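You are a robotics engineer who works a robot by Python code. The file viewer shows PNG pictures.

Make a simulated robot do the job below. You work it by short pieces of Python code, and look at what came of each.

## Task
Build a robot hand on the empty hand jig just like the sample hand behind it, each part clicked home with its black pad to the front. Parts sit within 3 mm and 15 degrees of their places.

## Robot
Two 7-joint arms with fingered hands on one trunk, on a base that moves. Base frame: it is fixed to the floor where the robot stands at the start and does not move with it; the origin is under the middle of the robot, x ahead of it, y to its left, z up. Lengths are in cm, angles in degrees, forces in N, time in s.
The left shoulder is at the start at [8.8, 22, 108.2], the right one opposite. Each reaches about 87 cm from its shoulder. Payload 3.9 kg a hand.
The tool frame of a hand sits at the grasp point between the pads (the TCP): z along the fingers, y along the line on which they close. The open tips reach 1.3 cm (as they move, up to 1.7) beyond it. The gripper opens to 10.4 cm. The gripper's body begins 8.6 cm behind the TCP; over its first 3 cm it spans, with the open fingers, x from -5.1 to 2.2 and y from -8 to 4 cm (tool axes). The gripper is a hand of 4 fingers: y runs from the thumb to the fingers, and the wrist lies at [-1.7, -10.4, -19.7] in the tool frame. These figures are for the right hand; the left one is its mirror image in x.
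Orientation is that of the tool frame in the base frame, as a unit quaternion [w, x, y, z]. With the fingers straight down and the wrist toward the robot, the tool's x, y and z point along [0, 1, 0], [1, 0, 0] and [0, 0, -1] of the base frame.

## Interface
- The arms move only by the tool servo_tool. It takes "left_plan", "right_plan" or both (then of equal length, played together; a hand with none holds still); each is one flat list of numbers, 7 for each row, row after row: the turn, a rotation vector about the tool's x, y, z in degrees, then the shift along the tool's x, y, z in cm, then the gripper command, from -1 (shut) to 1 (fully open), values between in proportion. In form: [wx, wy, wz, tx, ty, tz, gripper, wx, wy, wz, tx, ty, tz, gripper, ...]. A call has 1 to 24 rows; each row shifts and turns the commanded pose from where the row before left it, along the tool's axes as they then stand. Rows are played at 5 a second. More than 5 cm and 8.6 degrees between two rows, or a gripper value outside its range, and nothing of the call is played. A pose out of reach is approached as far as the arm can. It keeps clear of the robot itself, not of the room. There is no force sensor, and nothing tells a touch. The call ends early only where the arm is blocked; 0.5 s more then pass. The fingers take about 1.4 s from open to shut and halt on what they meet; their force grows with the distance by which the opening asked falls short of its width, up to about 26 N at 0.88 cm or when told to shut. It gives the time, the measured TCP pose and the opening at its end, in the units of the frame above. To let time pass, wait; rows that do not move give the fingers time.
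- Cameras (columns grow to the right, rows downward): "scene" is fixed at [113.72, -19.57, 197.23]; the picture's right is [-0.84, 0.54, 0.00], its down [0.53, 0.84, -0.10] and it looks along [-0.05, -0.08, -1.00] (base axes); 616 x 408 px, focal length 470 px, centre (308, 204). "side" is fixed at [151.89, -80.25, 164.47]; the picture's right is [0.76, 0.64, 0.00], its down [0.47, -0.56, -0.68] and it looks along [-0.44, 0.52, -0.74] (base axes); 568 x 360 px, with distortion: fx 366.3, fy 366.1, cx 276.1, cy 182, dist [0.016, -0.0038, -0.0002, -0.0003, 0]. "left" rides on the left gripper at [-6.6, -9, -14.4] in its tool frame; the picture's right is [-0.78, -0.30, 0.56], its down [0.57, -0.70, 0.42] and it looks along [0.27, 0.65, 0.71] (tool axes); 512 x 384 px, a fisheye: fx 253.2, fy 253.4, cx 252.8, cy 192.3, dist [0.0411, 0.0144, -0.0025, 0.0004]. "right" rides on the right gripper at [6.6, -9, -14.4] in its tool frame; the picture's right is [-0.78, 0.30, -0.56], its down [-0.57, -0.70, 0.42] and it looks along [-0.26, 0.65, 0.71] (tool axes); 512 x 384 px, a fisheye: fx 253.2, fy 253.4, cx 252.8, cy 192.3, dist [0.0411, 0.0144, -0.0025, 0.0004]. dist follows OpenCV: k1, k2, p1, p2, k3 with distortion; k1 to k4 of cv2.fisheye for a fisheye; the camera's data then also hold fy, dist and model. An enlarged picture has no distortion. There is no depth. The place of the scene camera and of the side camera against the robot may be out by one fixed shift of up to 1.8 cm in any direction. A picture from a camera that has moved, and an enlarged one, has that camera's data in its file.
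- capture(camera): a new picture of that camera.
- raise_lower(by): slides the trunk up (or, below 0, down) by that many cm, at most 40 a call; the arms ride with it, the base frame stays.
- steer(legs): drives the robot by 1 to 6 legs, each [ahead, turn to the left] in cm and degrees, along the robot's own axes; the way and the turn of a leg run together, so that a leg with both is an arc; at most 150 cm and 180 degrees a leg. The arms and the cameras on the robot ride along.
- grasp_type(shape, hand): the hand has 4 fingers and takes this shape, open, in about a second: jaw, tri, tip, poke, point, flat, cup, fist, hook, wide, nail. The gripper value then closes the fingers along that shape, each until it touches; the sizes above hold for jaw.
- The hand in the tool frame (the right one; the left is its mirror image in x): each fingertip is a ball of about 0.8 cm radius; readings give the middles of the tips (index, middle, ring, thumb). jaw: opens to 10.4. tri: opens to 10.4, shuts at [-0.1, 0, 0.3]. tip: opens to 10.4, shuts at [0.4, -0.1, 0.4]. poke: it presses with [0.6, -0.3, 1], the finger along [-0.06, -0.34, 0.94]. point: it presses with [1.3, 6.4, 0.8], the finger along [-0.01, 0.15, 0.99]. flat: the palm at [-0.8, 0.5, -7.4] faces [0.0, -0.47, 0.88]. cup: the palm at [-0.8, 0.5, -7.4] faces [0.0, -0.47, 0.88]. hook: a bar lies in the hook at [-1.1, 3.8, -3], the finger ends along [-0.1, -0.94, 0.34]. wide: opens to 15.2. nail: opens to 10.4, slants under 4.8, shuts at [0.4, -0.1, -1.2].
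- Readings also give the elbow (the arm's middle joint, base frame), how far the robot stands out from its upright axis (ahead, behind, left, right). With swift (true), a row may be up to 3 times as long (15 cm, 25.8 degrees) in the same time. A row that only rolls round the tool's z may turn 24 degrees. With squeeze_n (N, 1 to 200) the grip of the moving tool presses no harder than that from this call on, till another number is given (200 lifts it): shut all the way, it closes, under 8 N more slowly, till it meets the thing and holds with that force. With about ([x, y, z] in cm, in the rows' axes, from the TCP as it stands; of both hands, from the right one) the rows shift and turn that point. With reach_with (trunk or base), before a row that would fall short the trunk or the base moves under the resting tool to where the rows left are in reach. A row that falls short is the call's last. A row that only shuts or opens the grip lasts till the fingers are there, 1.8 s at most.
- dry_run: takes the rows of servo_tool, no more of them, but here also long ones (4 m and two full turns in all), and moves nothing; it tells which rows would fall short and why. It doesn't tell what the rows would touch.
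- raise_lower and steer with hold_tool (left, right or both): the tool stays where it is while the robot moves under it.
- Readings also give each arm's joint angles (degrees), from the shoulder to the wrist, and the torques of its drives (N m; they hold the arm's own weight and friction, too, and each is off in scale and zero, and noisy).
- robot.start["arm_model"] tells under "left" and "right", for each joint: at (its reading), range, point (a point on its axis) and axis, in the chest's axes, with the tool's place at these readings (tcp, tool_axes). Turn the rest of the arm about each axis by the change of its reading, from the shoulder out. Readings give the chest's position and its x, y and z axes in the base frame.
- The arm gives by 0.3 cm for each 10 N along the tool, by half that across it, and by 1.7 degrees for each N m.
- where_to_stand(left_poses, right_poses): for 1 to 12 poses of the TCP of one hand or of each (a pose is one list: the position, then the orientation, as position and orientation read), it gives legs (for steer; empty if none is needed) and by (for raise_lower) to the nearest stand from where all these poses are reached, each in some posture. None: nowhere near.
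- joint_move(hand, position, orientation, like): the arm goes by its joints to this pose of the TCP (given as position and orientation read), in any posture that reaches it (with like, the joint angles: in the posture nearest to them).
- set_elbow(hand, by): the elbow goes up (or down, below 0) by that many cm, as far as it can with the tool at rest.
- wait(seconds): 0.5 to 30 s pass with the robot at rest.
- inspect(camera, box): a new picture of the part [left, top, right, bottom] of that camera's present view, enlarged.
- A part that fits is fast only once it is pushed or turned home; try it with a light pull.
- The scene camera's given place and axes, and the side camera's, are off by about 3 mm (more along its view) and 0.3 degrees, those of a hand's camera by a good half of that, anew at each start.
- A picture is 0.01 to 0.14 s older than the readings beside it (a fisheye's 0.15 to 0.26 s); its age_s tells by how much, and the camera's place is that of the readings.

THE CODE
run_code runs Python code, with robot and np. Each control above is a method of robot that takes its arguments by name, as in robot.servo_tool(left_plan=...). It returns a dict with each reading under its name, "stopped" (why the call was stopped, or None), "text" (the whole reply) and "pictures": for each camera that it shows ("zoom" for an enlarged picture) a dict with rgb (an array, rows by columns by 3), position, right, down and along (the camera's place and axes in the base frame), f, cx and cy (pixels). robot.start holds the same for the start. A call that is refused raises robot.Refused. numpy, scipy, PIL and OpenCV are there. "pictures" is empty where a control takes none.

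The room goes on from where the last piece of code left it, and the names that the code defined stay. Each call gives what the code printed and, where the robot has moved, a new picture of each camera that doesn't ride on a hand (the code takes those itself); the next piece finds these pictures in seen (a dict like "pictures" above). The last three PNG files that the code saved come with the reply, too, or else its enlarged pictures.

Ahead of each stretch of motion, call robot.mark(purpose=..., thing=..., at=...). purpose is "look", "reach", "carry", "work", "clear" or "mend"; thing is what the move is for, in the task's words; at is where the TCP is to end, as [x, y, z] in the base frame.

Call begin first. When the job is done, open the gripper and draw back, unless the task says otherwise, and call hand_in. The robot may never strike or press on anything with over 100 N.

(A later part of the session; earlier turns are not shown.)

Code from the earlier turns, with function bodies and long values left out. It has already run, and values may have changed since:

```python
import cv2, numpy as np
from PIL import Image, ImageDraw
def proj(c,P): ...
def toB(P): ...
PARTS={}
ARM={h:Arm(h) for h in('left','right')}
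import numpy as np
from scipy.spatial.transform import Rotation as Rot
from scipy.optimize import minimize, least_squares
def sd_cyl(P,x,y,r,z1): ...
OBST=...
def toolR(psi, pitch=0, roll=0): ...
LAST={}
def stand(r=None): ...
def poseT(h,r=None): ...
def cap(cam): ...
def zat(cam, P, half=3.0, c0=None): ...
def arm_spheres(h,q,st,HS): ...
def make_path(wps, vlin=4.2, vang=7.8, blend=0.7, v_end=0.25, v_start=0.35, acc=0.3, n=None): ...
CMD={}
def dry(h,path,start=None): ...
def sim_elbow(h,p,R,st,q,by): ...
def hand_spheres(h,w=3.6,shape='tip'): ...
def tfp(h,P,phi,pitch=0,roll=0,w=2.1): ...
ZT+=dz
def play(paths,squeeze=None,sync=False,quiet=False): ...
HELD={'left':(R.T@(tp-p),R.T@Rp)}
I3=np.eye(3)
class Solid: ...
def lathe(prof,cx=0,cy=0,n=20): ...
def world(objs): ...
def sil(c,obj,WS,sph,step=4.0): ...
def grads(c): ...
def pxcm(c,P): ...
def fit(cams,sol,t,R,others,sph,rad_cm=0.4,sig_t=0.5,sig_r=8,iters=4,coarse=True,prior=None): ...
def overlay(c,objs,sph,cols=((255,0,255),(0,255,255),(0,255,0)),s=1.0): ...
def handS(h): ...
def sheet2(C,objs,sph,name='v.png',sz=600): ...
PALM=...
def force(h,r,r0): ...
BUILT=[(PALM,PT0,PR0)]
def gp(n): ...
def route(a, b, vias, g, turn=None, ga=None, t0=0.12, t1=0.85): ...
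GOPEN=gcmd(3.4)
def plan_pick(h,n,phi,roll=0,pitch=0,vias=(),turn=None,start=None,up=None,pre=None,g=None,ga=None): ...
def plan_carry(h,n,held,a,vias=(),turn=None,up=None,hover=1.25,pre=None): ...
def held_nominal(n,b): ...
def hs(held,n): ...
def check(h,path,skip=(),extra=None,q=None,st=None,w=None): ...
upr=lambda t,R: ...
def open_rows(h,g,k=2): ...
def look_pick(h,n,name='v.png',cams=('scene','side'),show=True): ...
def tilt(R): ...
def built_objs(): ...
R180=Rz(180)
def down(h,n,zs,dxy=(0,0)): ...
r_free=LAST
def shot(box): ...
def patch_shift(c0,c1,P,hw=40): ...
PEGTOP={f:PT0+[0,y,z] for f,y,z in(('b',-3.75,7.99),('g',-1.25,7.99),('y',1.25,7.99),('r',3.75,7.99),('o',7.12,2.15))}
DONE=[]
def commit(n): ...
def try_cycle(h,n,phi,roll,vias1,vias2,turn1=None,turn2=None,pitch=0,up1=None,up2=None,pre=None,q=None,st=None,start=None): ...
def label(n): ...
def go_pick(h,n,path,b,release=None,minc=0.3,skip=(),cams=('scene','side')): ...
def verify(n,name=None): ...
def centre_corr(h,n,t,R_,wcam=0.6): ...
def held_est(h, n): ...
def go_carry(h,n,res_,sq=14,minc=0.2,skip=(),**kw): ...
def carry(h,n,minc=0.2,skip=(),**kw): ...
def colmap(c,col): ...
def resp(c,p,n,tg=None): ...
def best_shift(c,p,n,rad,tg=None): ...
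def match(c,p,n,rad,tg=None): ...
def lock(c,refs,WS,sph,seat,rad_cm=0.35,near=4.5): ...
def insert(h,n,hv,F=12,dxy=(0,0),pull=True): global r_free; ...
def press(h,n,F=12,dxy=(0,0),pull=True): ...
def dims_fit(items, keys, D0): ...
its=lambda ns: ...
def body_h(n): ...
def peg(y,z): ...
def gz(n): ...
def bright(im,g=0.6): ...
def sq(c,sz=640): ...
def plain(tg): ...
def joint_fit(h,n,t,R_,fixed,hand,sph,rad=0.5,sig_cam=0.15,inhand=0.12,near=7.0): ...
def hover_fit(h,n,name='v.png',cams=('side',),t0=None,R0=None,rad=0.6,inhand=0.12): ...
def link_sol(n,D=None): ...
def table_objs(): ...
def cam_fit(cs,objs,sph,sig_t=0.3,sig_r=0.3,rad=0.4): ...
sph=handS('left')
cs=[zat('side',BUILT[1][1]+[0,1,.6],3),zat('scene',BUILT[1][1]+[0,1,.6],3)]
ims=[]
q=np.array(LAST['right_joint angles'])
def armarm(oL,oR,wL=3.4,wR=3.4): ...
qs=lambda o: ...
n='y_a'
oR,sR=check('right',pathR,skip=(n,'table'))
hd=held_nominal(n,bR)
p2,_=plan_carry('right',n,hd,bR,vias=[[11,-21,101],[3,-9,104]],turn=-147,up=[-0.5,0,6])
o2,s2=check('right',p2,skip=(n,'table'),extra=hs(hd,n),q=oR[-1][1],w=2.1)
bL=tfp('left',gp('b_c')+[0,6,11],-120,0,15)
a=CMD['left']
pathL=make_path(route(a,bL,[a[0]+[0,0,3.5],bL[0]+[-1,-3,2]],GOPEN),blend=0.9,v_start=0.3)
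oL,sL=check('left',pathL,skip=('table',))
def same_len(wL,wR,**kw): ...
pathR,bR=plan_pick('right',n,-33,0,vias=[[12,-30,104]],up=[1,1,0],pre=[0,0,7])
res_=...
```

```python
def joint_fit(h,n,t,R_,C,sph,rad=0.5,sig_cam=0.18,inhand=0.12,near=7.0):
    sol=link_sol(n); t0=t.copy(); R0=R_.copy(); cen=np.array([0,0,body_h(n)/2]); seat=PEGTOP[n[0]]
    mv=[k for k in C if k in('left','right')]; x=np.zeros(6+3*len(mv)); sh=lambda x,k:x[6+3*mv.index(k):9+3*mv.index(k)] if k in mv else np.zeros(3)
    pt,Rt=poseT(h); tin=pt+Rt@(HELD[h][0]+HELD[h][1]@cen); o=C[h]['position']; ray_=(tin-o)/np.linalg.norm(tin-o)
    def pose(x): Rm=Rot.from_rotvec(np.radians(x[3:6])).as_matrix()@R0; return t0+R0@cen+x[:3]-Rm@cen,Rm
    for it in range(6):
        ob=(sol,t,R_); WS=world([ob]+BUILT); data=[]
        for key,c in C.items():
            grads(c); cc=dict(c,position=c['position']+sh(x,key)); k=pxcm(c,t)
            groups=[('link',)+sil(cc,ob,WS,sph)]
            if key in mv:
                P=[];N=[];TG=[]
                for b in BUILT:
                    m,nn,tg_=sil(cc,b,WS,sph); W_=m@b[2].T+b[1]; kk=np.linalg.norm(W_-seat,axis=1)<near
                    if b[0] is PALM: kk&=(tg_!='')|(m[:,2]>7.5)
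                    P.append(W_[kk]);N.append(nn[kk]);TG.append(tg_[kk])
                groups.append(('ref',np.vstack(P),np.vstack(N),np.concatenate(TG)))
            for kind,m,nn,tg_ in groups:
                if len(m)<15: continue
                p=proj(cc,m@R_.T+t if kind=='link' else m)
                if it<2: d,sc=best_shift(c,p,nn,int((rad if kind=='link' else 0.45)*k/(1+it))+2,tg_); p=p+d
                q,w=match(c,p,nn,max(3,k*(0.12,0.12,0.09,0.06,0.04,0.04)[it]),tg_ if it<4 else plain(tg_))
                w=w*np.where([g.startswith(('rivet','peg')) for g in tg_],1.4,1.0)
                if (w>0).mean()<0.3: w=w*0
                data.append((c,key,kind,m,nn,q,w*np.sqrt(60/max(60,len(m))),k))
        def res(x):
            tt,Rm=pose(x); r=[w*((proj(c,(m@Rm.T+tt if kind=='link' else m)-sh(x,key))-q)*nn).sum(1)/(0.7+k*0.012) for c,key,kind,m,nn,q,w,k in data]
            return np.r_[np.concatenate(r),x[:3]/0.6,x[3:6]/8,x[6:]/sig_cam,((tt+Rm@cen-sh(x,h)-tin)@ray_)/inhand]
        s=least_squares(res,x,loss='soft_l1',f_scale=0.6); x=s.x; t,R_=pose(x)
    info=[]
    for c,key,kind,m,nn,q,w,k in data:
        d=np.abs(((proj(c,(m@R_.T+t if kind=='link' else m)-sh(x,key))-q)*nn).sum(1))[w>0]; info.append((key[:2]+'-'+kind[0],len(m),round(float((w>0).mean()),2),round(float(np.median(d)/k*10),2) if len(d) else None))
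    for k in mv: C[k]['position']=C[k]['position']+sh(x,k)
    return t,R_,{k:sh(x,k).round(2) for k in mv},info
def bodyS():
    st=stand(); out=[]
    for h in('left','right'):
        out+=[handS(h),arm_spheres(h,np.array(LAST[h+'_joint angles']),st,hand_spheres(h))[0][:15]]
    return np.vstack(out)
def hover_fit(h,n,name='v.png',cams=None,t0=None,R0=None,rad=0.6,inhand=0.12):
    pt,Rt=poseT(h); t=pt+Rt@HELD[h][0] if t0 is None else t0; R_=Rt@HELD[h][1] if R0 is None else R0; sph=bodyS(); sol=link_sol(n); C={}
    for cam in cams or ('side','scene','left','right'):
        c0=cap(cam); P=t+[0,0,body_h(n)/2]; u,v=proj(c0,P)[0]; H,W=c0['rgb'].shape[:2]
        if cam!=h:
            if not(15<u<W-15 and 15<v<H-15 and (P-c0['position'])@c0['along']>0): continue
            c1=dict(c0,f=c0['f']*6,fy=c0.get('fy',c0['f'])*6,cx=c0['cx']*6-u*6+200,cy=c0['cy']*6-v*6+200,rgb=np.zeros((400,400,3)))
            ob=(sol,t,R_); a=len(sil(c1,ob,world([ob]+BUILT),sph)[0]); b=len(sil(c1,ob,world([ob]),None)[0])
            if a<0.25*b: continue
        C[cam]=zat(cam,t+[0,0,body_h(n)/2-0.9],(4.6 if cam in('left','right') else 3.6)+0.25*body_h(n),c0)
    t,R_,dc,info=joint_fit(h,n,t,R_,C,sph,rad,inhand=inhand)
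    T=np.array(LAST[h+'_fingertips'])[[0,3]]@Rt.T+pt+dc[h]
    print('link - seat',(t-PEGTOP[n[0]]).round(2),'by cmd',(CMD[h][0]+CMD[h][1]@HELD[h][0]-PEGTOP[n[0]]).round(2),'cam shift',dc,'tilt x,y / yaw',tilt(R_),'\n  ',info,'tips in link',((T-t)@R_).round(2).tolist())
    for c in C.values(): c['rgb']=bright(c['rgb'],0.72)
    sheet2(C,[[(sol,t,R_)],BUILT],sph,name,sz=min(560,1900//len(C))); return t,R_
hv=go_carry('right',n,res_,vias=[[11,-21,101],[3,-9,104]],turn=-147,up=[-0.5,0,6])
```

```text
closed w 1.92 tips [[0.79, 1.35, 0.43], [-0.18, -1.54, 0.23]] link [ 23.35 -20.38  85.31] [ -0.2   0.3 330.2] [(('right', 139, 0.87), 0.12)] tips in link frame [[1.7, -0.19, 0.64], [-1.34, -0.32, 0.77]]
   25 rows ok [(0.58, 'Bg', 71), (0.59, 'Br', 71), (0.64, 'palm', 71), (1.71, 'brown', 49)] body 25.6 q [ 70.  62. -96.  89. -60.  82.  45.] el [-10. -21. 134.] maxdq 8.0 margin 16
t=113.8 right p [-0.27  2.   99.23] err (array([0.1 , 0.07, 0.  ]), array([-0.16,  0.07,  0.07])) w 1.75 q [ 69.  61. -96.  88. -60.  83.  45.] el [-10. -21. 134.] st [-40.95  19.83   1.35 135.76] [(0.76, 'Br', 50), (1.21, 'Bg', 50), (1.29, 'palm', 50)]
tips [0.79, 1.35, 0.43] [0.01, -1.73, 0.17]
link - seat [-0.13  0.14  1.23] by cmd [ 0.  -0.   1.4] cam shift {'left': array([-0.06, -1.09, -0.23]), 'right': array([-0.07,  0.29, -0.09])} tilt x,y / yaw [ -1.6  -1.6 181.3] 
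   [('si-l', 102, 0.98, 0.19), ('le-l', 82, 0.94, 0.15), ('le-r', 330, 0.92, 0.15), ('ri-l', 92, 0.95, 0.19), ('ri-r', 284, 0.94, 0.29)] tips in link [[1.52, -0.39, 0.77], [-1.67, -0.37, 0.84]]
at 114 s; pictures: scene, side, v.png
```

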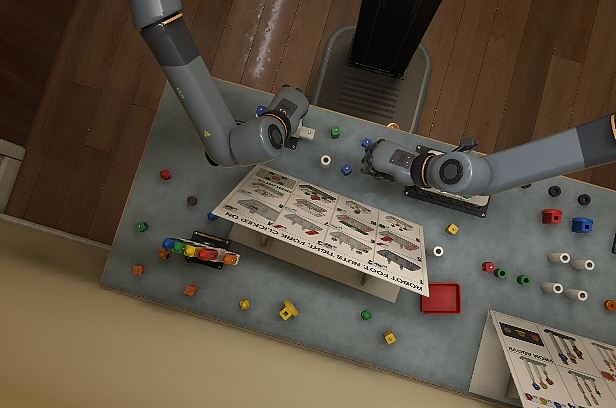

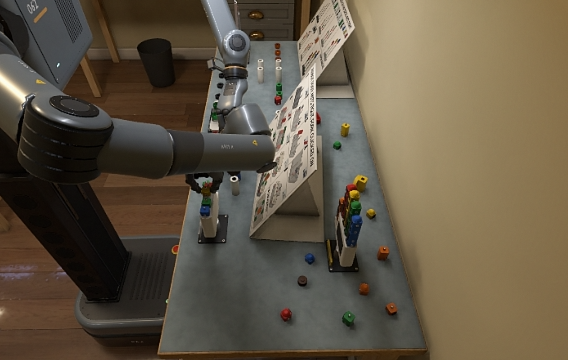

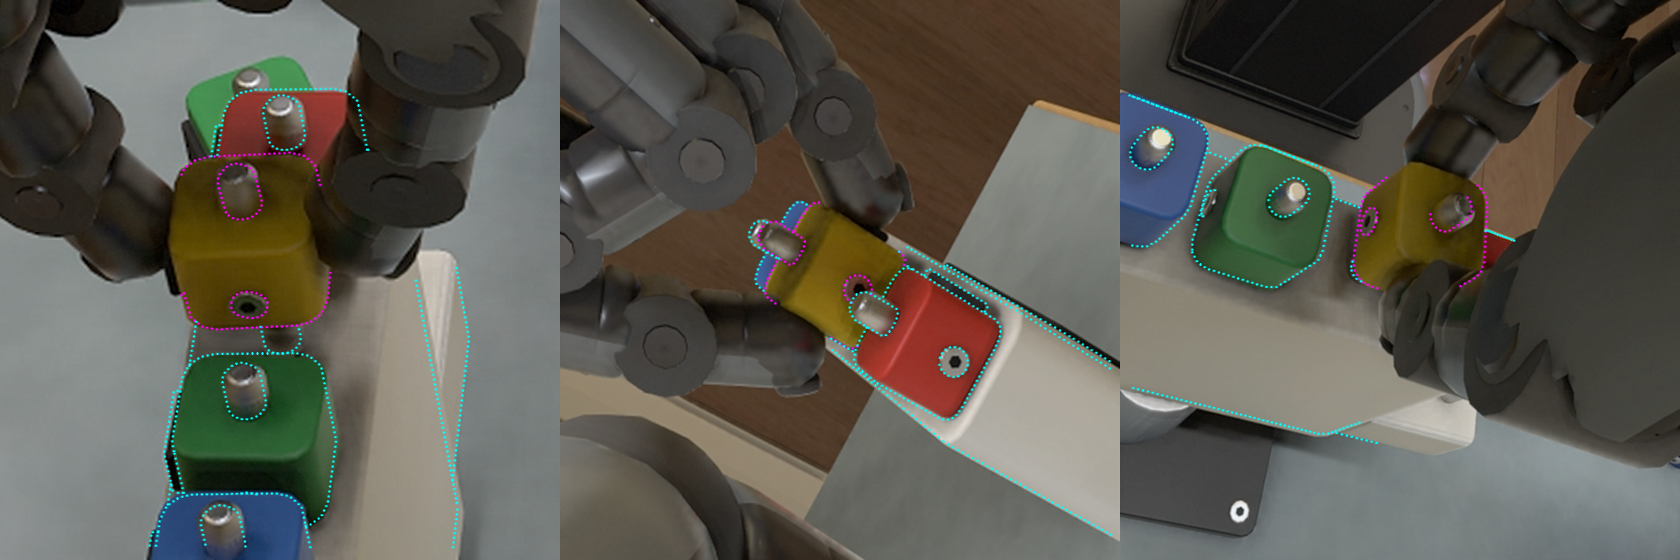

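```python
def side_z(h,n,t=None,R_=None,rad=0.45):
    f=n[0]; cs=zat('side',PEGTOP[f]+[0,0,body_h(n)/2],2.4+0.5*body_h(n))
    fixy=lambda a,b:np.r_[(a[1]-PEGTOP[f][1])/0.002,b[1,2]/0.002]
    t,R_,info=fit([cs],link_sol(n),PEGTOP[f]+[0,0,0.1] if t is None else t,R180 if R_ is None else R_,BUILT,bodyS(),rad_cm=rad,prior=fixy); return t,R_,info,cs
def press(h,n,F=12,dxy=(0,0),pull=True):
    f=n[0]; zp=-F/17.0
    r=down(h,n,list(np.linspace(0.0,zp,max(3,int(-zp/0.3)+2))),dxy); fz=force(h,r,r_free); lag=poseT(h)[0]-CMD[h][0]; print('pressed: force',fz,'lag',lag.round(2),'tips',r[h+'_fingertips'][0],r[h+'_fingertips'][3])
    t,R_,info,cs=side_z(h,n); sph=bodyS(); sol=link_sol(n); print('   side: link - seat',(t-PEGTOP[f]).round(2),tilt(R_),info)
    if (t-PEGTOP[f])[2]>0.25 or fz[2]>-6:
        sheet2({'side':cs},[[(sol,t,R_)],BUILT],sph,'w.png',sz=480); print('NOT DOWN OR TOO LIGHT'); return False
    if not pull: return True
    zn=zp+(0.7*(-fz[2]/17.0)+0.3*(lag[2]+0.1))
    r=down(h,n,[(zp+zn)/2,zn,zn+0.22],dxy); fz2=force(h,r,r_free)
    t2,R2,info,cs2=side_z(h,n,t,R_,0.3)
    print('pulled at %.2f: force'%(zn+.22),fz2,'lag',(poseT(h)[0]-CMD[h][0]).round(2),'link moved',(t2-t).round(2),tilt(R2))
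    for c in(cs,cs2): c['rgb']=bright(c['rgb'],.72)
    sheet2({'a':cs,'b':cs2},[[(sol,t,R_)]],sph,'w.png',sz=360)
    ok=abs((t2-t)[2])<0.06 and fz2[2]>1.5
    print('CLICKED' if ok else 'UNSURE'); return ok
ok=insert('right',n,hv)
```

```text
on peg: force [ 0.9 -0.3 -0.3] lag [0.13 0.02 0.1 ]
pressed: force [ 0.4  1.  -9.8] lag [0.11 0.06 0.58] tips [0.79, 1.35, 0.43] [0.01, -1.73, 0.17]
   side: link - seat [ 0.03 -0.   -0.01] [  0.2   0.  182.3] [(('side', 65, 0.82), 0.06)]
pulled at 0.12: force [ 0.5 -2.3  3.5] lag [ 0.09  0.03 -0.14] link moved [-0.01 -0.   -0.01] [  0.4   0.  182.8]
CLICKED
at 117 s; pictures: scene, side, w.png
```

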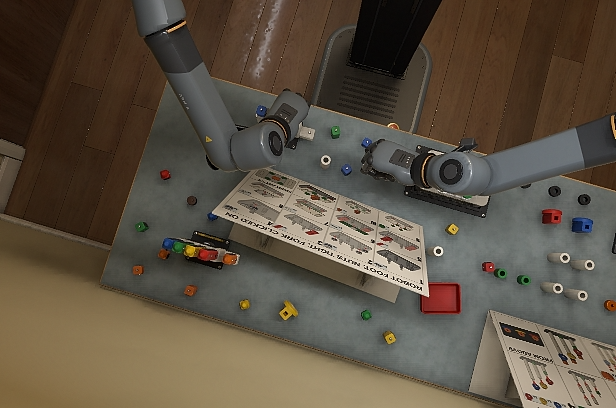

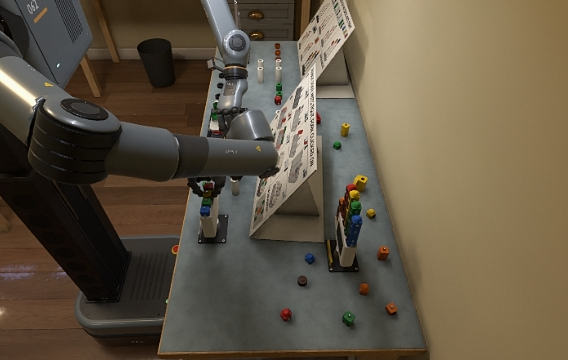

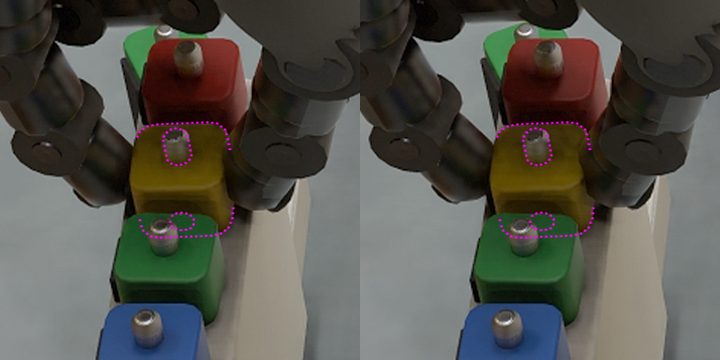

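```python
commit('y_a')
cl=cap('left'); c=zat('left',[5,14,89],5,cl); cs_=zat('scene',[5,14,89],5)
TUBE=[Solid(lathe([(0.98,0),(0.98,6.2)],n=32))]
t,R_,info=fit([c,cs_],TUBE,[5.0,12.55,ZT],I3,[],bodyS(),rad_cm=0.3,prior=upr); print('tube',t,info)
tx,ty=t[:2]; OBST['tube1']=lambda P:sd_cyl(P,tx,ty,1.0,91.45)
GZ={'b_c':2.3}
_gz=gz
def gz(n): return GZ.get(n,_gz(n))
a=CMD['left']
for roll,phi in ((15,-130),(20,-132),(10,-133)):
    b=tfp('left',gp('b_c'),phi,0,roll); path=make_path(route(a,b,[b[0]+[0,1,6]],GOPEN),blend=0.9,v_end=0.15,acc=0.22)
    o,s=check('left',path,skip=('b_c','table'))
    hd=held_nominal('b_c',b); p2,_=plan_carry('left','b_c',hd,b,vias=[[2,10,104]],up=[0,1,8]); o2,s2=check('left',p2,skip=('b_c','table'),extra=hs(hd,'b_c'),q=o[-1][1],w=2.1)
a=CMD['right']
for P,psi in (([-14,-22,94],65),([-13,-25,95],75),([-12,-22,96],85)):
    b=(np.array(P,float),toolR(psi)); pR=make_path(route(a,b,[a[0]+[0,0,4],[-8,-12,103],np.array(P)+[0,1,3]],GOPEN,turn=-110),blend=1.2,v_start=0.3)
    oR,sR=check('right',pR,skip=()); print('   arm-arm',armarm(qs(o2),[oR[-1][1]]))
    cam=b[0]+b[1]@[6.6,-9,-14.4]; d=np.array([0,0,101])-cam; print('   cam',cam,'jig in cam axes',np.array([[-0.78,0.30,-0.56],[-0.57,-0.70,0.42],[-0.26,0.65,0.71]])@(b[1].T@d))
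```

```text
tube [ 4.91 12.66 84.97] [(('left', 136, 0.7), 0.11), (('scene', 86, 0.71), 0.13)]
   7 rows ok [(0.44, 'tube1', 30), (3.35, 'g_c', 20), (3.41, 'fork', 15), (4.1, 'cardbase', 50)] body 22.8 q [  70.   35. -116.   78.  -13.   27.   46.] el [ -7.  52. 129.] maxdq 5.0 margin 29
   23 rows ok [(0.65, 'Bb', 71), (0.77, 'tube1', 30), (1.69, 'Bg', 71), (2.22, 'palm', 71)] body 9.0 q [  95.  -16. -100.   76.   60.  -95.  119.] el [ -9.  24. 134.] maxdq 9.0 margin 7
   7 rows ok [(0.79, 'tube1', 30), (2.03, 'fork', 15), (3.22, 'g_c', 20), (3.67, 'foot', 15)] body 22.8 q [  66.   38. -112.   79.  -14.   26.   40.] el [ -8.  53. 127.] maxdq 5.0 margin 29
   23 rows ok [(0.65, 'Bb', 71), (1.12, 'tube1', 30), (1.69, 'Bg', 71), (2.22, 'palm', 71)] body 8.4 q [  87.  -19.  -97.   71.   52. -102.  110.] el [-10.  24. 131.] maxdq 10.0 margin 4
   7 rows ok [(0.25, 'tube1', 30), (3.44, 'g_c', 20), (4.01, 'cardbase', 50), (4.03, 'card', 50)] body 22.5 q [  74.   31. -120.   73.  -12.   34.   50.] el [ -5.  50. 130.] maxdq 7.0 margin 27
   23 rows ok [(0.54, 'tube1', 30), (0.65, 'Bb', 71), (1.69, 'Bg', 71), (2.22, 'palm', 71)] body 9.5 q [ 104.  -12. -104.   84.   66.  -84.  125.] el [ -9.  25. 138.] maxdq 9.0 margin 11
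   18 rows ok [(0.66, 'By', 50), (1.12, 'Bg', 50), (1.33, 'Br', 26), (1.42, 'palm', 50)] body 23.7 q [  46.  114. -119.  113.    4.   31.   29.] el [-33. -30. 145.] maxdq 8.0 margin 27
   arm-arm 11.0
   cam [-23.79 -27.37 108.4 ] jig in cam axes [ 14.11 -15.6   30.51]
   16 rows ok [(0.66, 'By', 50), (1.11, 'Bg', 50), (1.36, 'Br', 26), (1.45, 'palm', 50)] body 23.6 q [  44.  112. -114.  104.   -6.   43.   33.] el [-32. -30. 144.] maxdq 7.0 margin 30
   arm-arm 11.5
   cam [-21.7  -31.99 109.4 ] jig in cam axes [ 16.15 -14.8   33.  ]
   15 rows ok [(0.66, 'By', 50), (1.11, 'Bg', 50), (1.35, 'Br', 26), (1.43, 'palm', 50)] body 23.6 q [  45.  111. -110.  105.  -18.   45.   38.] el [-31. -30. 144.] maxdq 7.0 margin 30
   arm-arm 8.8
   cam [-19.36 -30.39 110.4 ] jig in cam axes [17.3  -8.94 31.77]
at 117 s; pictures: 482_zoom.png, 484_zoom.png
```

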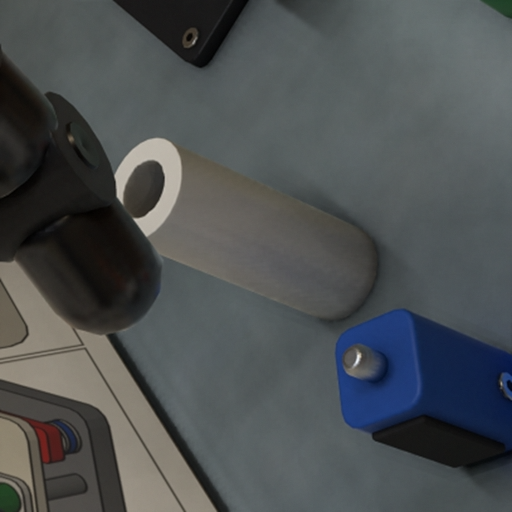

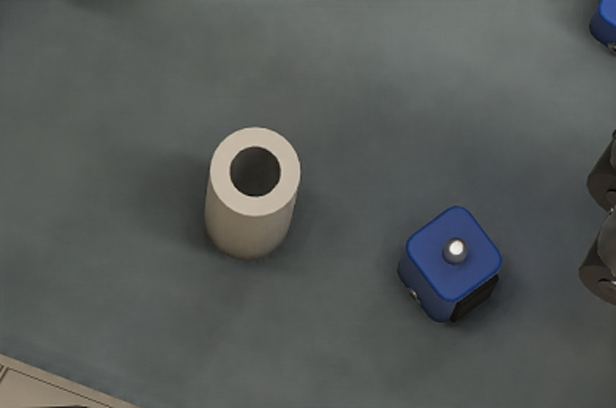

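```python
import inspect as _insp
print(stand(), DONE if 'DONE' in globals() else None)
for h in ('left','right'):
    print(h, CMD[h][0].round(2), poseT(h)[0].round(2))
print({k:np.round(v,2) for k,v in PEGTOP.items()})
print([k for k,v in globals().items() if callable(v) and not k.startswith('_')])
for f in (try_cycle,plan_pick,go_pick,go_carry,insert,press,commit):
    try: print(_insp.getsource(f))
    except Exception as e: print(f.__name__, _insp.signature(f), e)
```

```text
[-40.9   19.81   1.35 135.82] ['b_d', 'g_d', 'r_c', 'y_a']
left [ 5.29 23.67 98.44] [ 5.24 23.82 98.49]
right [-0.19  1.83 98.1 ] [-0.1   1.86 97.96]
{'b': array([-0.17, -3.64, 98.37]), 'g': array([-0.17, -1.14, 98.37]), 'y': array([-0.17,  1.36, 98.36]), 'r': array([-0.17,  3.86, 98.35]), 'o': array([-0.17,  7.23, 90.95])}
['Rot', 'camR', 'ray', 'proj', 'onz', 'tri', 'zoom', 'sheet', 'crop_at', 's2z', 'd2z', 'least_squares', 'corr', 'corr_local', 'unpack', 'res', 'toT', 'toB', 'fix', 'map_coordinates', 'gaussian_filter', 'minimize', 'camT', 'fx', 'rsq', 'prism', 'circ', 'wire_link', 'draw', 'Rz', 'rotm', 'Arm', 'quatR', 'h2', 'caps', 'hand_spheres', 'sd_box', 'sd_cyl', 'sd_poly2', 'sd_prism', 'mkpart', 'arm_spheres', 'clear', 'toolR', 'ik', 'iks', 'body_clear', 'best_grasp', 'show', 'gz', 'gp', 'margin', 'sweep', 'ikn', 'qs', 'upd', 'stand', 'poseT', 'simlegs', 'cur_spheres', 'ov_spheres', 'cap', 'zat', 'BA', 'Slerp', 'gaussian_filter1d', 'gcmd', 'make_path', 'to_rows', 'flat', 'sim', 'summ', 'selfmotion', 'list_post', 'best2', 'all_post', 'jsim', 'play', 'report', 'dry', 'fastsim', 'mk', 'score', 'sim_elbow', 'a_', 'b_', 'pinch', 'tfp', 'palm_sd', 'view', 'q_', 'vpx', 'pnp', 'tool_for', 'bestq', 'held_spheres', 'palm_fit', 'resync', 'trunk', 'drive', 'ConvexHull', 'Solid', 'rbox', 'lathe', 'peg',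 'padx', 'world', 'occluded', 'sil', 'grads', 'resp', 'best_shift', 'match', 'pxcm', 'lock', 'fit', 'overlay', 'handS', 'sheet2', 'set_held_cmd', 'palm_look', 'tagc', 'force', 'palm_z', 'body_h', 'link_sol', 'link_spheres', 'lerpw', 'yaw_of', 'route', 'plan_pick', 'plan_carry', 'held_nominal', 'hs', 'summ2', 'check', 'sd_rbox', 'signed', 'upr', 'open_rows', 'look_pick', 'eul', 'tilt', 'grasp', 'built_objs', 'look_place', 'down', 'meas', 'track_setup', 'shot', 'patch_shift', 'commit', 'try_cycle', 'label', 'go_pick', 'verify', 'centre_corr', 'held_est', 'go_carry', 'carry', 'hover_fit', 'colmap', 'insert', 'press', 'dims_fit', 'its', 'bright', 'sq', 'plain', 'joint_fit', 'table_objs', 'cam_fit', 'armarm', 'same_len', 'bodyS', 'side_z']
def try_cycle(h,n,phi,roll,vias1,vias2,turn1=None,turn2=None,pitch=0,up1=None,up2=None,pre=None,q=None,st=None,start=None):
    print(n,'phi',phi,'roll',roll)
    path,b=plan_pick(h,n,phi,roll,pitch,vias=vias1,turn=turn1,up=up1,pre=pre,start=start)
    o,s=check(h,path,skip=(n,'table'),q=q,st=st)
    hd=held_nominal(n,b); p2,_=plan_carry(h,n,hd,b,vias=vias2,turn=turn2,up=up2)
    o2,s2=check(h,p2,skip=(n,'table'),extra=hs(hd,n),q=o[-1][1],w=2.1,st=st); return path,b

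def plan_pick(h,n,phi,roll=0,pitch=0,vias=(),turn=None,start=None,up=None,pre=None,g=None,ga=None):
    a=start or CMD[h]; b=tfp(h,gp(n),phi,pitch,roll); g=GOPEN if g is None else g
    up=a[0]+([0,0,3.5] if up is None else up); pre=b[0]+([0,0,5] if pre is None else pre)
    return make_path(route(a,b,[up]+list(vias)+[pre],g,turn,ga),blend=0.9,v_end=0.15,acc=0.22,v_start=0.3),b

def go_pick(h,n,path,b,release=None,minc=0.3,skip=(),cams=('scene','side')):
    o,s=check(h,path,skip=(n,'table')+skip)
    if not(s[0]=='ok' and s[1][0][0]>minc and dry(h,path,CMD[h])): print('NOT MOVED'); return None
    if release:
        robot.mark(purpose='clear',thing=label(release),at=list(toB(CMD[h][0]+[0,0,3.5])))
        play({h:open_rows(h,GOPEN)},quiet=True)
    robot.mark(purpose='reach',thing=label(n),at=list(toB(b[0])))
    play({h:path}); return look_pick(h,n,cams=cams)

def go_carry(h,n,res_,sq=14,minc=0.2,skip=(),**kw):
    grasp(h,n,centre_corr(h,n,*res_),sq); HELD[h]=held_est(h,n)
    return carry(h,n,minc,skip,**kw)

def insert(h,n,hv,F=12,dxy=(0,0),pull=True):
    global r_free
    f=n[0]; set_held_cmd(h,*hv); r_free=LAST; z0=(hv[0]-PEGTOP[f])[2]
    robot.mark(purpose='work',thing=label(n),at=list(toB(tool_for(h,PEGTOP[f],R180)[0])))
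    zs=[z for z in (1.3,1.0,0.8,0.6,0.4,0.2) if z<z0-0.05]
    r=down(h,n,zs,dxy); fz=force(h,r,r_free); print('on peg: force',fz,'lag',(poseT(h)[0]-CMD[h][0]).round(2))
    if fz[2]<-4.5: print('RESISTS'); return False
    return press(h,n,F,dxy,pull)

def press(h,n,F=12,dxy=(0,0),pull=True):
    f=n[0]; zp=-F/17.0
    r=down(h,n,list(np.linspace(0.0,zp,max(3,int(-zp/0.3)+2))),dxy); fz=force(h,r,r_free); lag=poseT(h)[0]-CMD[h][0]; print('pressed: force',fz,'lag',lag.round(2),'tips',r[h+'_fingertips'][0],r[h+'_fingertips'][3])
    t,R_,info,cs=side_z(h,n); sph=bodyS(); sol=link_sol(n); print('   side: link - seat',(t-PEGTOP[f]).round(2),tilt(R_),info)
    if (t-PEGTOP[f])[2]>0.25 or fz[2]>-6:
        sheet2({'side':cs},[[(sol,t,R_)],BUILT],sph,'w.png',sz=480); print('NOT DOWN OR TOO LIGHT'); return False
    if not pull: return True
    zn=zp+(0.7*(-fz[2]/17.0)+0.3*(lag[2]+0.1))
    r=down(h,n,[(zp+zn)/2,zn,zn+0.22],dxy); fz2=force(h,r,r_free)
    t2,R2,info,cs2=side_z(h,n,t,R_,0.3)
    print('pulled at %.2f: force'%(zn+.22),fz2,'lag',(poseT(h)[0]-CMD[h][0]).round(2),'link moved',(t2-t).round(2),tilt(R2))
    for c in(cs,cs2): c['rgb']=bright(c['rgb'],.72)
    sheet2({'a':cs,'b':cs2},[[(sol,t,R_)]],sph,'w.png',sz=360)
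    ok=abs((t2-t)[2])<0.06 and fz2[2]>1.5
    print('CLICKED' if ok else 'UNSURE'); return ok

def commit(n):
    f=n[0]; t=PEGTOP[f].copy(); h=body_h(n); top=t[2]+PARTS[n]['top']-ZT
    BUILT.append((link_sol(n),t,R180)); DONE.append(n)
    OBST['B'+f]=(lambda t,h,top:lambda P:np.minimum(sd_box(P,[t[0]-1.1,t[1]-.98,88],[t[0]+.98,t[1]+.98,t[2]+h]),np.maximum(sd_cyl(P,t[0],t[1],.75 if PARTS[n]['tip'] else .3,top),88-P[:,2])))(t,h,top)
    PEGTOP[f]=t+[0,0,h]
at 117 s; pictures: none, as the robot has not moved
```

```python
for n,p in PARTS.items(): print(n,{k:(np.round(v,2) if not isinstance(v,(bool,str)) else v) for k,v in p.items()}, round(gz(n),2), round(body_h(n),2))
print(list(OBST))
```

```text
r_a {'xy': array([ 18.06, -23.47]), 'top': np.float64(87.56), 'tip': True, 'h': np.float64(1.75), 'yaw': np.float64(34.32), 'xy2': array([ 18.06, -23.47]), 'yaw2': np.float64(34.32)} 0.92 1.72
y_a {'xy': array([ 23.23, -20.6 ]), 'top': np.float64(87.38), 'tip': False, 'h': np.float64(1.57), 'yaw': np.float64(-32.84), 'xy2': array([ 23.23, -20.6 ]), 'yaw2': np.float64(-32.84)} 0.92 1.57
g_a {'xy': array([ 31.47, -24.77]), 'top': np.float64(88.51), 'tip': False, 'h': np.float64(2.7), 'yaw': np.float64(136.36), 'xy2': array([ 31.47, -24.77]), 'yaw2': np.float64(136.36)} 1.25 2.7
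b_a {'xy': array([24.39, -9.64]), 'top': np.float64(87.39), 'tip': True, 'h': np.float64(1.58), 'yaw': np.float64(134.41), 'xy2': array([24.39, -9.64]), 'yaw2': np.float64(134.41)} 0.92 1.55
o_a {'xy': array([ 41.33, -22.5 ]), 'top': np.float64(87.35), 'tip': False, 'h': np.float64(1.54), 'yaw': np.float64(-69.09), 'xy2': array([ 41.33, -22.5 ]), 'yaw2': np.float64(-69.09)} 0.92 1.54
o_b {'xy': array([ 36.11, -17.86]), 'top': np.float64(87.8), 'tip': True, 'h': np.float64(1.99), 'yaw': np.float64(81.41), 'xy2': array([ 36.11, -17.86]), 'yaw2': np.float64(81.41)} 0.92 1.96
o_c {'xy': array([42.13, -9.03]), 'top': np.float64(89.45), 'tip': False, 'h': np.float64(3.64), 'yaw': np.float64(-5.17), 'xy2': array([42.13, -9.03]), 'yaw2': np.float64(-5.17)} 2.19 3.64
y_b {'xy': array([41.88,  3.8 ]), 'top': np.float64(87.59), 'tip': True, 'h': np.float64(1.78), 'yaw': np.float64(-56.46), 'xy2': array([41.88,  3.8 ]), 'yaw2': np.float64(-56.46)} 0.92 1.75
g_b {'xy': array([36.33, 31.51]), 'top': np.float64(87.44), 'tip': True, 'h': np.float64(1.63), 'yaw': np.float64(-42.72), 'xy2': array([36.33, 31.51]), 'yaw2': np.float64(-42.72)} 0.92 1.6
y_c {'xy': array([39.53, 37.53]), 'top': np.float64(90.04), 'tip': False, 'h': np.float64(4.24), 'yaw': np.float64(131.63), 'xy2': array([39.53, 37.53]), 'yaw2': np.float64(131.63)} 2.79 4.24
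g_c {'xy': array([-2.9 , 12.82]), 'top': np.float64(89.78), 'tip': False, 'h': np.float64(3.98), 'yaw': np.float64(-154.71), 'xy2': array([-2.9 , 12.82]), 'yaw2': np.float64(-154.71)} 2.53 3.98
b_b {'xy': array([-2.7 , 20.72]), 'top': np.float64(88.02), 'tip': False, 'h': np.float64(2.21), 'yaw': np.float64(72.63), 'xy2': array([-2.7 , 20.72]), 'yaw2': np.float64(72.63)} 1.15 2.21
b_c {'xy': array([ 5.  , 17.79]), 'top': np.float64(89.11), 'tip': False, 'h': np.float64(3.31), 'yaw': np.float64(53.74), 'xy2': array([ 5.  , 17.79]), 'yaw2': np.float64(53.74)} 2.3 3.31
r_b {'xy': array([-2.18, 27.1 ]), 'top': np.float64(89.61), 'tip': False, 'h': np.float64(3.8), 'yaw': np.float64(57.16), 'xy2': array([-2.18, 27.1 ]), 'yaw2': np.float64(57.16)} 2.35 3.8
y_d {'xy': array([11.71, 45.33]), 'top': np.float64(88.7), 'tip': False, 'h': np.float64(2.89), 'yaw': np.float64(69.2), 'xy2': array([11.71, 45.33]), 'yaw2': np.float64(69.2)} 1.44 2.89
r_c {'xy': array([11.43, 52.8 ]), 'top': np.float64(87.37), 'tip': False, 'h': np.float64(1.56), 'yaw': np.float64(96.45), 'xy2': array([11.43, 52.8 ]), 'yaw2': np.float64(96.45)} 0.92 1.56
b_d {'xy': array([18.33, 47.44]), 'top': np.float64(87.38), 'tip': False, 'h': np.float64(1.58), 'yaw': np.float64(177.1), 'xy2': array([18.33, 47.44]), 'yaw2': np.float64(177.1)} 0.92 1.58
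r_d {'xy': array([17.81, 55.7 ]), 'top': np.float64(88.36), 'tip': False, 'h': np.float64(2.55), 'yaw': np.float64(-160.94), 'xy2': array([17.81, 55.7 ]), 'yaw2': np.float64(-160.94)} 1.15 2.55
g_d {'xy': array([ 4.49, 56.48]), 'top': np.float64(87.39), 'tip': False, 'h': np.float64(1.58), 'yaw': np.float64(60.94), 'xy2': array([ 4.49, 56.48]), 'yaw2': np.float64(60.94)} 0.92 1.58
['table', 'wall', 'card', 'cardrib', 'cardbase', 'card2', 'sample', 'samplethumb', 'samplebase', 'samplelabel', 'signal', 'brown', 'tube1', 'tube2', 'gtube1', 'gtube2', 'tubes', 'signals', 'ring', 'scrap', 'footplate', 'foot', 'fork', 'posts', 'jig', 'r_a', 'g_a', 'b_a', 'o_a', 'o_b', 'o_c', 'y_b', 'g_b', 'y_c', 'g_c', 'b_b', 'b_c', 'r_b', 'y_d', 'r_d', 'palm', 'Bb', 'Bg', 'Br', 'By']
at 117 s; pictures: none, as the robot has not moved
```

```python
bR=(np.array([-13,-25,95.]),toolR(75)); pR=make_path(route(CMD['right'],bR,[CMD['right'][0]+[0,0,4],[-8,-12,103],bR[0]+[0,1,3]],GOPEN,turn=-110),blend=1.2,v_start=0.3)
oR,sR=check('right',pR,skip=('table',)); print(dry('right',pR,CMD['right']))
Image.fromarray(np.vstack([cv2.resize(cap('scene')['rgb'],(1232,816)),cv2.resize(cap('side')['rgb'],(1232,781))])).save('v.png')
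```

```text
   16 rows ok [(0.66, 'By', 50), (1.11, 'Bg', 50), (1.36, 'Br', 26), (1.45, 'palm', 50)] body 23.6 q [  44.  112. -114.  104.   -6.   43.   33.] el [-32. -30. 144.] maxdq 7.0 margin 30
True
at 117 s; pictures: scene, side, v.png
```

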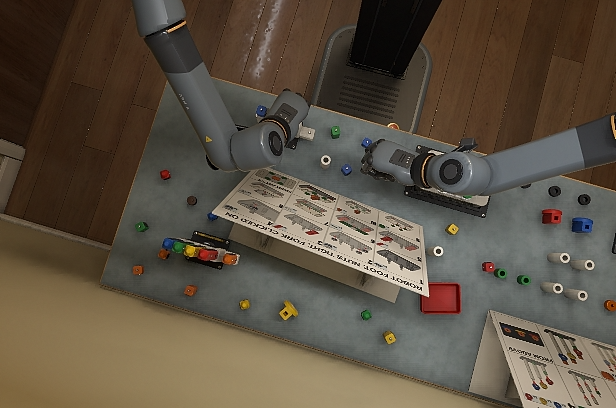

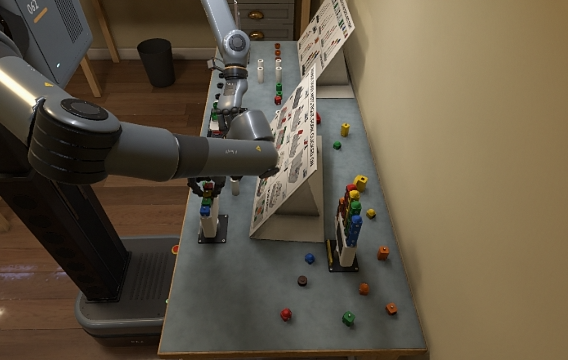

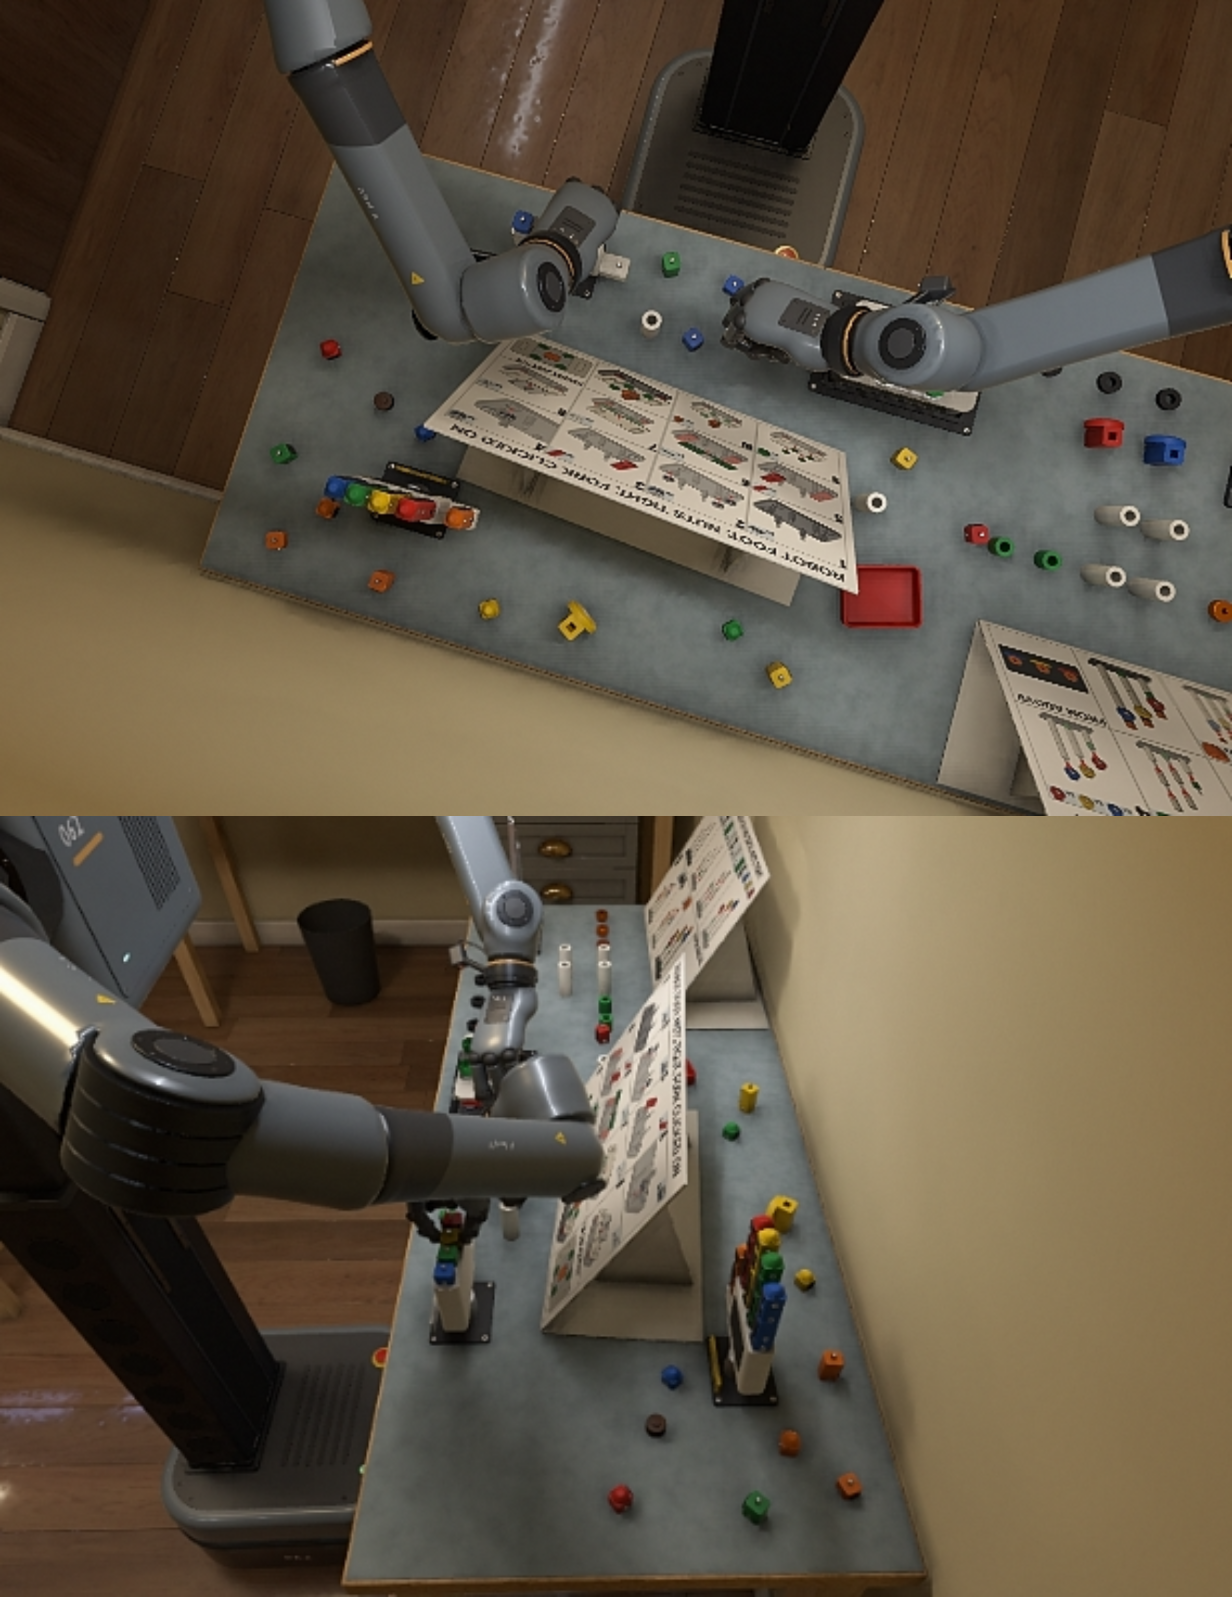

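```python
n='b_c'
for phi,roll in((-132,20),(-128,20),(-126,15),(-132,15),(-130,17)):
    b=tfp('left',gp(n),phi,0,roll)
    print(phi,roll)
    pL=make_path(route(CMD['left'],b,[b[0]+[0,1,6]],GOPEN),blend=0.9,v_end=0.15,acc=0.22,v_start=0.3)
    o,s=check('left',pL,skip=(n,'table'))
    hd=held_nominal(n,b); p2,_=plan_carry('left',n,hd,b,vias=[[2,10,104]],up=[0,1,8])
    o2,s2=check('left',p2,skip=(n,'table'),extra=hs(hd,n),q=o[-1][1],w=2.1)
    print(armarm(qs(o2),[oR[-1][1]]))
print(ARM['left'].__dict__.keys()); print([j['range'] for j in robot.start['arm_model']['left']['joints']] if 'joints' in robot.start['arm_model']['left'] else robot.start['arm_model']['left'])
```

```text
-132 20
   7 rows ok [(0.79, 'tube1', 30), (2.03, 'fork', 15), (3.22, 'g_c', 20), (3.67, 'foot', 15)] body 22.8 q [  66.   38. -112.   79.  -14.   26.   40.] el [ -8.  53. 127.] maxdq 5.0 margin 29
   23 rows ok [(0.65, 'Bb', 71), (1.12, 'tube1', 30), (1.69, 'Bg', 71), (2.22, 'palm', 71)] body 8.4 q [  87.  -19.  -97.   71.   52. -102.  110.] el [-10.  24. 131.] maxdq 10.0 margin 4
8.4
-128 20
   7 rows ok [(0.66, 'tube1', 30), (1.62, 'fork', 15), (3.22, 'g_c', 20), (3.6, 'foot', 15)] body 22.9 q [  65.   39. -111.   82.  -14.   22.   41.] el [ -8.  54. 127.] maxdq 5.0 margin 29
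   23 rows ok [(0.66, 'Bb', 71), (1.01, 'tube1', 30), (1.69, 'Bg', 71), (2.16, 'fork', 15)] body 8.5 q [  85.  -21.  -96.   67.   51. -104.  111.] el [-11.  24. 130.] maxdq 10.0 margin 2
8.2
-126 15
   7 rows ok [(0.36, 'tube1', 30), (2.89, 'fork', 15), (3.4, 'g_c', 20), (4.24, 'cardbase', 50)] body 23.0 q [  69.   37. -115.   80.  -13.   23.   48.] el [ -7.  53. 129.] maxdq 5.0 margin 29
   23 rows ok [(0.65, 'Bb', 71), (0.69, 'tube1', 30), (1.69, 'Bg', 71), (2.22, 'palm', 71)] body 8.9 q [ 93. -17. -99.  73.  60. -98. 120.] el [-10.  24. 133.] maxdq 9.0 margin 6
9.6
-132 15
   7 rows ok [(0.5, 'tube1', 30), (3.33, 'g_c', 20), (3.71, 'fork', 15), (4.03, 'cardbase', 50)] body 22.8 q [  70.   35. -116.   77.  -13.   29.   45.] el [ -6.  52. 129.] maxdq 6.0 margin 29
   23 rows ok [(0.65, 'Bb', 71), (0.82, 'tube1', 30), (1.69, 'Bg', 71), (2.22, 'palm', 71)] body 9.0 q [  96.  -15. -101.   78.   60.  -94.  118.] el [ -9.  25. 134.] maxdq 9.0 margin 8
9.9
-130 17
   7 rows ok [(0.55, 'tube1', 30), (2.75, 'fork', 15), (3.3, 'g_c', 20), (4.1, 'cardbase', 50)] body 22.9 q [  69.   37. -114.   79.  -13.   26.   44.] el [ -7.  53. 128.] maxdq 5.0 margin 29
   23 rows ok [(0.65, 'Bb', 71), (0.89, 'tube1', 30), (1.69, 'Bg', 71), (2.22, 'palm', 71)] body 8.7 q [ 91. -17. -99.  73.  57. -98. 116.] el [-10.  24. 132.] maxdq 10.0 margin 6
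9.2
dict_keys(['h', 'q0', 'rng', 'p', 'a', 'tcp', 'R0'])
{'at': [59.1, 44.86, -16.14, 113.86, 50.87, -115.17, 46.28], 'range': [[-66.0, 170.0], [-23.0, 147.0], [-147.0, 147.0], [2.0, 144.0], [-164.0, 164.0], [-115.0, 115.0], [-172.0, 172.0]], 'point': [[6.98, 15.36, 0.01], [8.74, 22.01, 0.96], [15.34, 27.03, -1.62], [32.52, 37.36, -5.69], [37.99, 31.25, 2.1], [47.21, 20.36, 21.36], [50.52, 20.36, 16.97]], 'axis': [[0.0001, -0.9554, -0.2955], [0.5134, -0.2535, 0.8199], [-0.76, -0.5781, 0.2971], [0.2402, -0.6745, -0.6981], [-0.2449, 0.6538, -0.716], [-0.577, -0.6917, -0.4342], [-0.601, -0.0003, 0.7992]], 'slides': [False, False, False, False, False, False, False], 'tcp': [57.64, 18.69, 1.7], 'tool_axes': [[-0.0008, 1.0, -0.0002], [1.0, 0.0008, -0.001], [-0.001, -0.0002, -1.0]]}
at 117 s; pictures: none, as the robot has not moved
```

```python
n='b_c'; GZ['b_c']=2.45
qL=np.array(LAST['left_joint angles'])
for by in (0,3,6,9):
    q1=sim_elbow('left',*CMD['left'],stand(),qL,by)[0] if by else qL
    print('by',by,q1.round())
    for phi,roll in((-132,20),(-134,22)):
        b=tfp('left',gp(n),phi,0,roll)
        pL=make_path(route(CMD['left'],b,[b[0]+[0,1,6]],GOPEN),blend=0.9,v_end=0.15,acc=0.22,v_start=0.3)
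        o,s=check('left',pL,skip=(n,'table'),q=q1)
        hd=held_nominal(n,b); p2,_=plan_carry('left',n,hd,b,vias=[[2,10,104]],up=[0,1,8])
        o2,s2=check('left',p2,skip=(n,'table'),extra=hs(hd,n),q=o[-1][1],w=2.1)
```

```text
by 0 [  82.   56. -118.  101.  -15.   22.   56.]
   7 rows ok [(0.79, 'tube1', 30), (2.12, 'fork', 15), (3.27, 'g_c', 20), (3.82, 'foot', 15)] body 22.9 q [  67.   38. -112.   80.  -14.   26.   40.] el [ -8.  53. 128.] maxdq 5.0 margin 29
   23 rows ok [(0.65, 'Bb', 71), (1.19, 'tube1', 30), (1.69, 'Bg', 71), (2.22, 'palm', 71)] body 8.4 q [  87.  -19.  -97.   71.   52. -102.  110.] el [-10.  24. 131.] maxdq 10.0 margin 4
   7 rows ok [(0.99, 'tube1', 30), (1.72, 'fork', 15), (3.24, 'g_c', 20), (3.44, 'foot', 67)] body 22.8 q [  65.   38. -111.   79.  -15.   27.   37.] el [ -8.  54. 127.] maxdq 5.0 margin 29
   23 rows ok [(0.66, 'Bb', 71), (1.37, 'tube1', 30), (1.69, 'Bg', 71), (2.22, 'palm', 71)] body 8.1 q [  85.  -19.  -96.   70.   48. -103.  106.] el [-11.  24. 130.] maxdq 10.0 margin 4
by 3 [  91.   53. -130.  107.   13.   17.   34.]
   7 rows ok [(0.79, 'tube1', 30), (2.49, 'fork', 15), (3.27, 'g_c', 20), (3.98, 'foot', 67)] body 23.2 q [  75.   35. -124.   85.   12.   23.   22.] el [ -6.  51. 131.] maxdq 5.0 margin 18
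   23 rows ok [(0.65, 'Bb', 71), (1.19, 'tube1', 30), (1.69, 'Bg', 71), (2.22, 'palm', 71)] body 8.0 q [  68.  -21.  -88.   66.   27. -109.   98.] el [-13.  25. 124.] maxdq 10.0 margin 2
   7 rows ok [(0.99, 'tube1', 30), (2.06, 'fork', 15), (3.24, 'g_c', 20), (3.44, 'foot', 67)] body 23.2 q [  74.   36. -123.   84.   11.   24.   19.] el [ -6.  52. 130.] maxdq 5.0 margin 18
   23 rows ok [(0.65, 'Bb', 71), (1.37, 'tube1', 30), (1.69, 'Bg', 71), (2.22, 'palm', 71)] body 7.8 q [  72.  -21.  -90.   67.   31. -108.   98.] el [-12.  25. 125.] maxdq 11.0 margin 2
by 6 [  99.   49. -137.  111.   39.   17.   13.]
   7 rows ok [(0.79, 'tube1', 30), (3.27, 'g_c', 20), (3.94, 'fork', 15), (3.98, 'foot', 67)] body 23.1 q [  83.   31. -133.   89.   37.   23.    3.] el [ -4.  49. 134.] maxdq 5.0 margin 11
   23 rows ok [(0.65, 'Bb', 71), (1.18, 'tube1', 30), (1.69, 'Bg', 71), (2.22, 'palm', 71)] body 7.9 q [  68.  -21.  -87.   66.   26. -109.   98.] el [-13.  25. 124.] maxdq 13.0 margin 2
   7 rows ok [(0.98, 'tube1', 30), (3.24, 'g_c', 20), (3.44, 'foot', 67), (3.48, 'fork', 15)] body 23.1 q [  82.   32. -132.   89.   36.   24.    1.] el [ -5.  49. 133.] maxdq 5.0 margin 11
   23 rows ok [(0.65, 'Bb', 71), (1.37, 'tube1', 30), (1.69, 'Bg', 71), (2.22, 'palm', 71)] body 7.8 q [  72.  -21.  -90.   67.   32. -108.   98.] el [-12.  25. 125.] maxdq 15.0 margin 2
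by 9 [ 106.   43. -143.  113.   59.   21.   -2.]
   7 rows ok [(0.79, 'tube1', 30), (3.27, 'g_c', 20), (3.98, 'foot', 67), (4.08, 'cardbase', 50)] body 22.6 q [  89.   26. -140.   91.   56.   26.   -9.] el [ -4.  46. 136.] maxdq 5.0 margin 5
   23 rows ok [(0.65, 'Bb', 71), (1.18, 'tube1', 30), (1.69, 'Bg', 71), (2.22, 'palm', 71)] body 8.1 q [  68.  -21.  -87.   66.   26. -109.   98.] el [-13.  25. 124.] maxdq 24.0 margin 2
   7 rows ok [(0.98, 'tube1', 30), (3.24, 'g_c', 20), (3.44, 'foot', 67), (4.01, 'cardbase', 50)] body 22.7 q [  88.   27. -139.   91.   55.   27.  -11.] el [ -4.  46. 136.] maxdq 5.0 margin 5
   23 rows ok [(0.65, 'Bb', 71), (1.37, 'tube1', 30), (1.69, 'Bg', 71), (2.22, 'palm', 71)] body 7.5 q [  72.  -21.  -90.   67.   31. -108.   98.] el [-12.  25. 125.] maxdq 25.0 margin 2
at 117 s; pictures: none, as the robot has not moved
```

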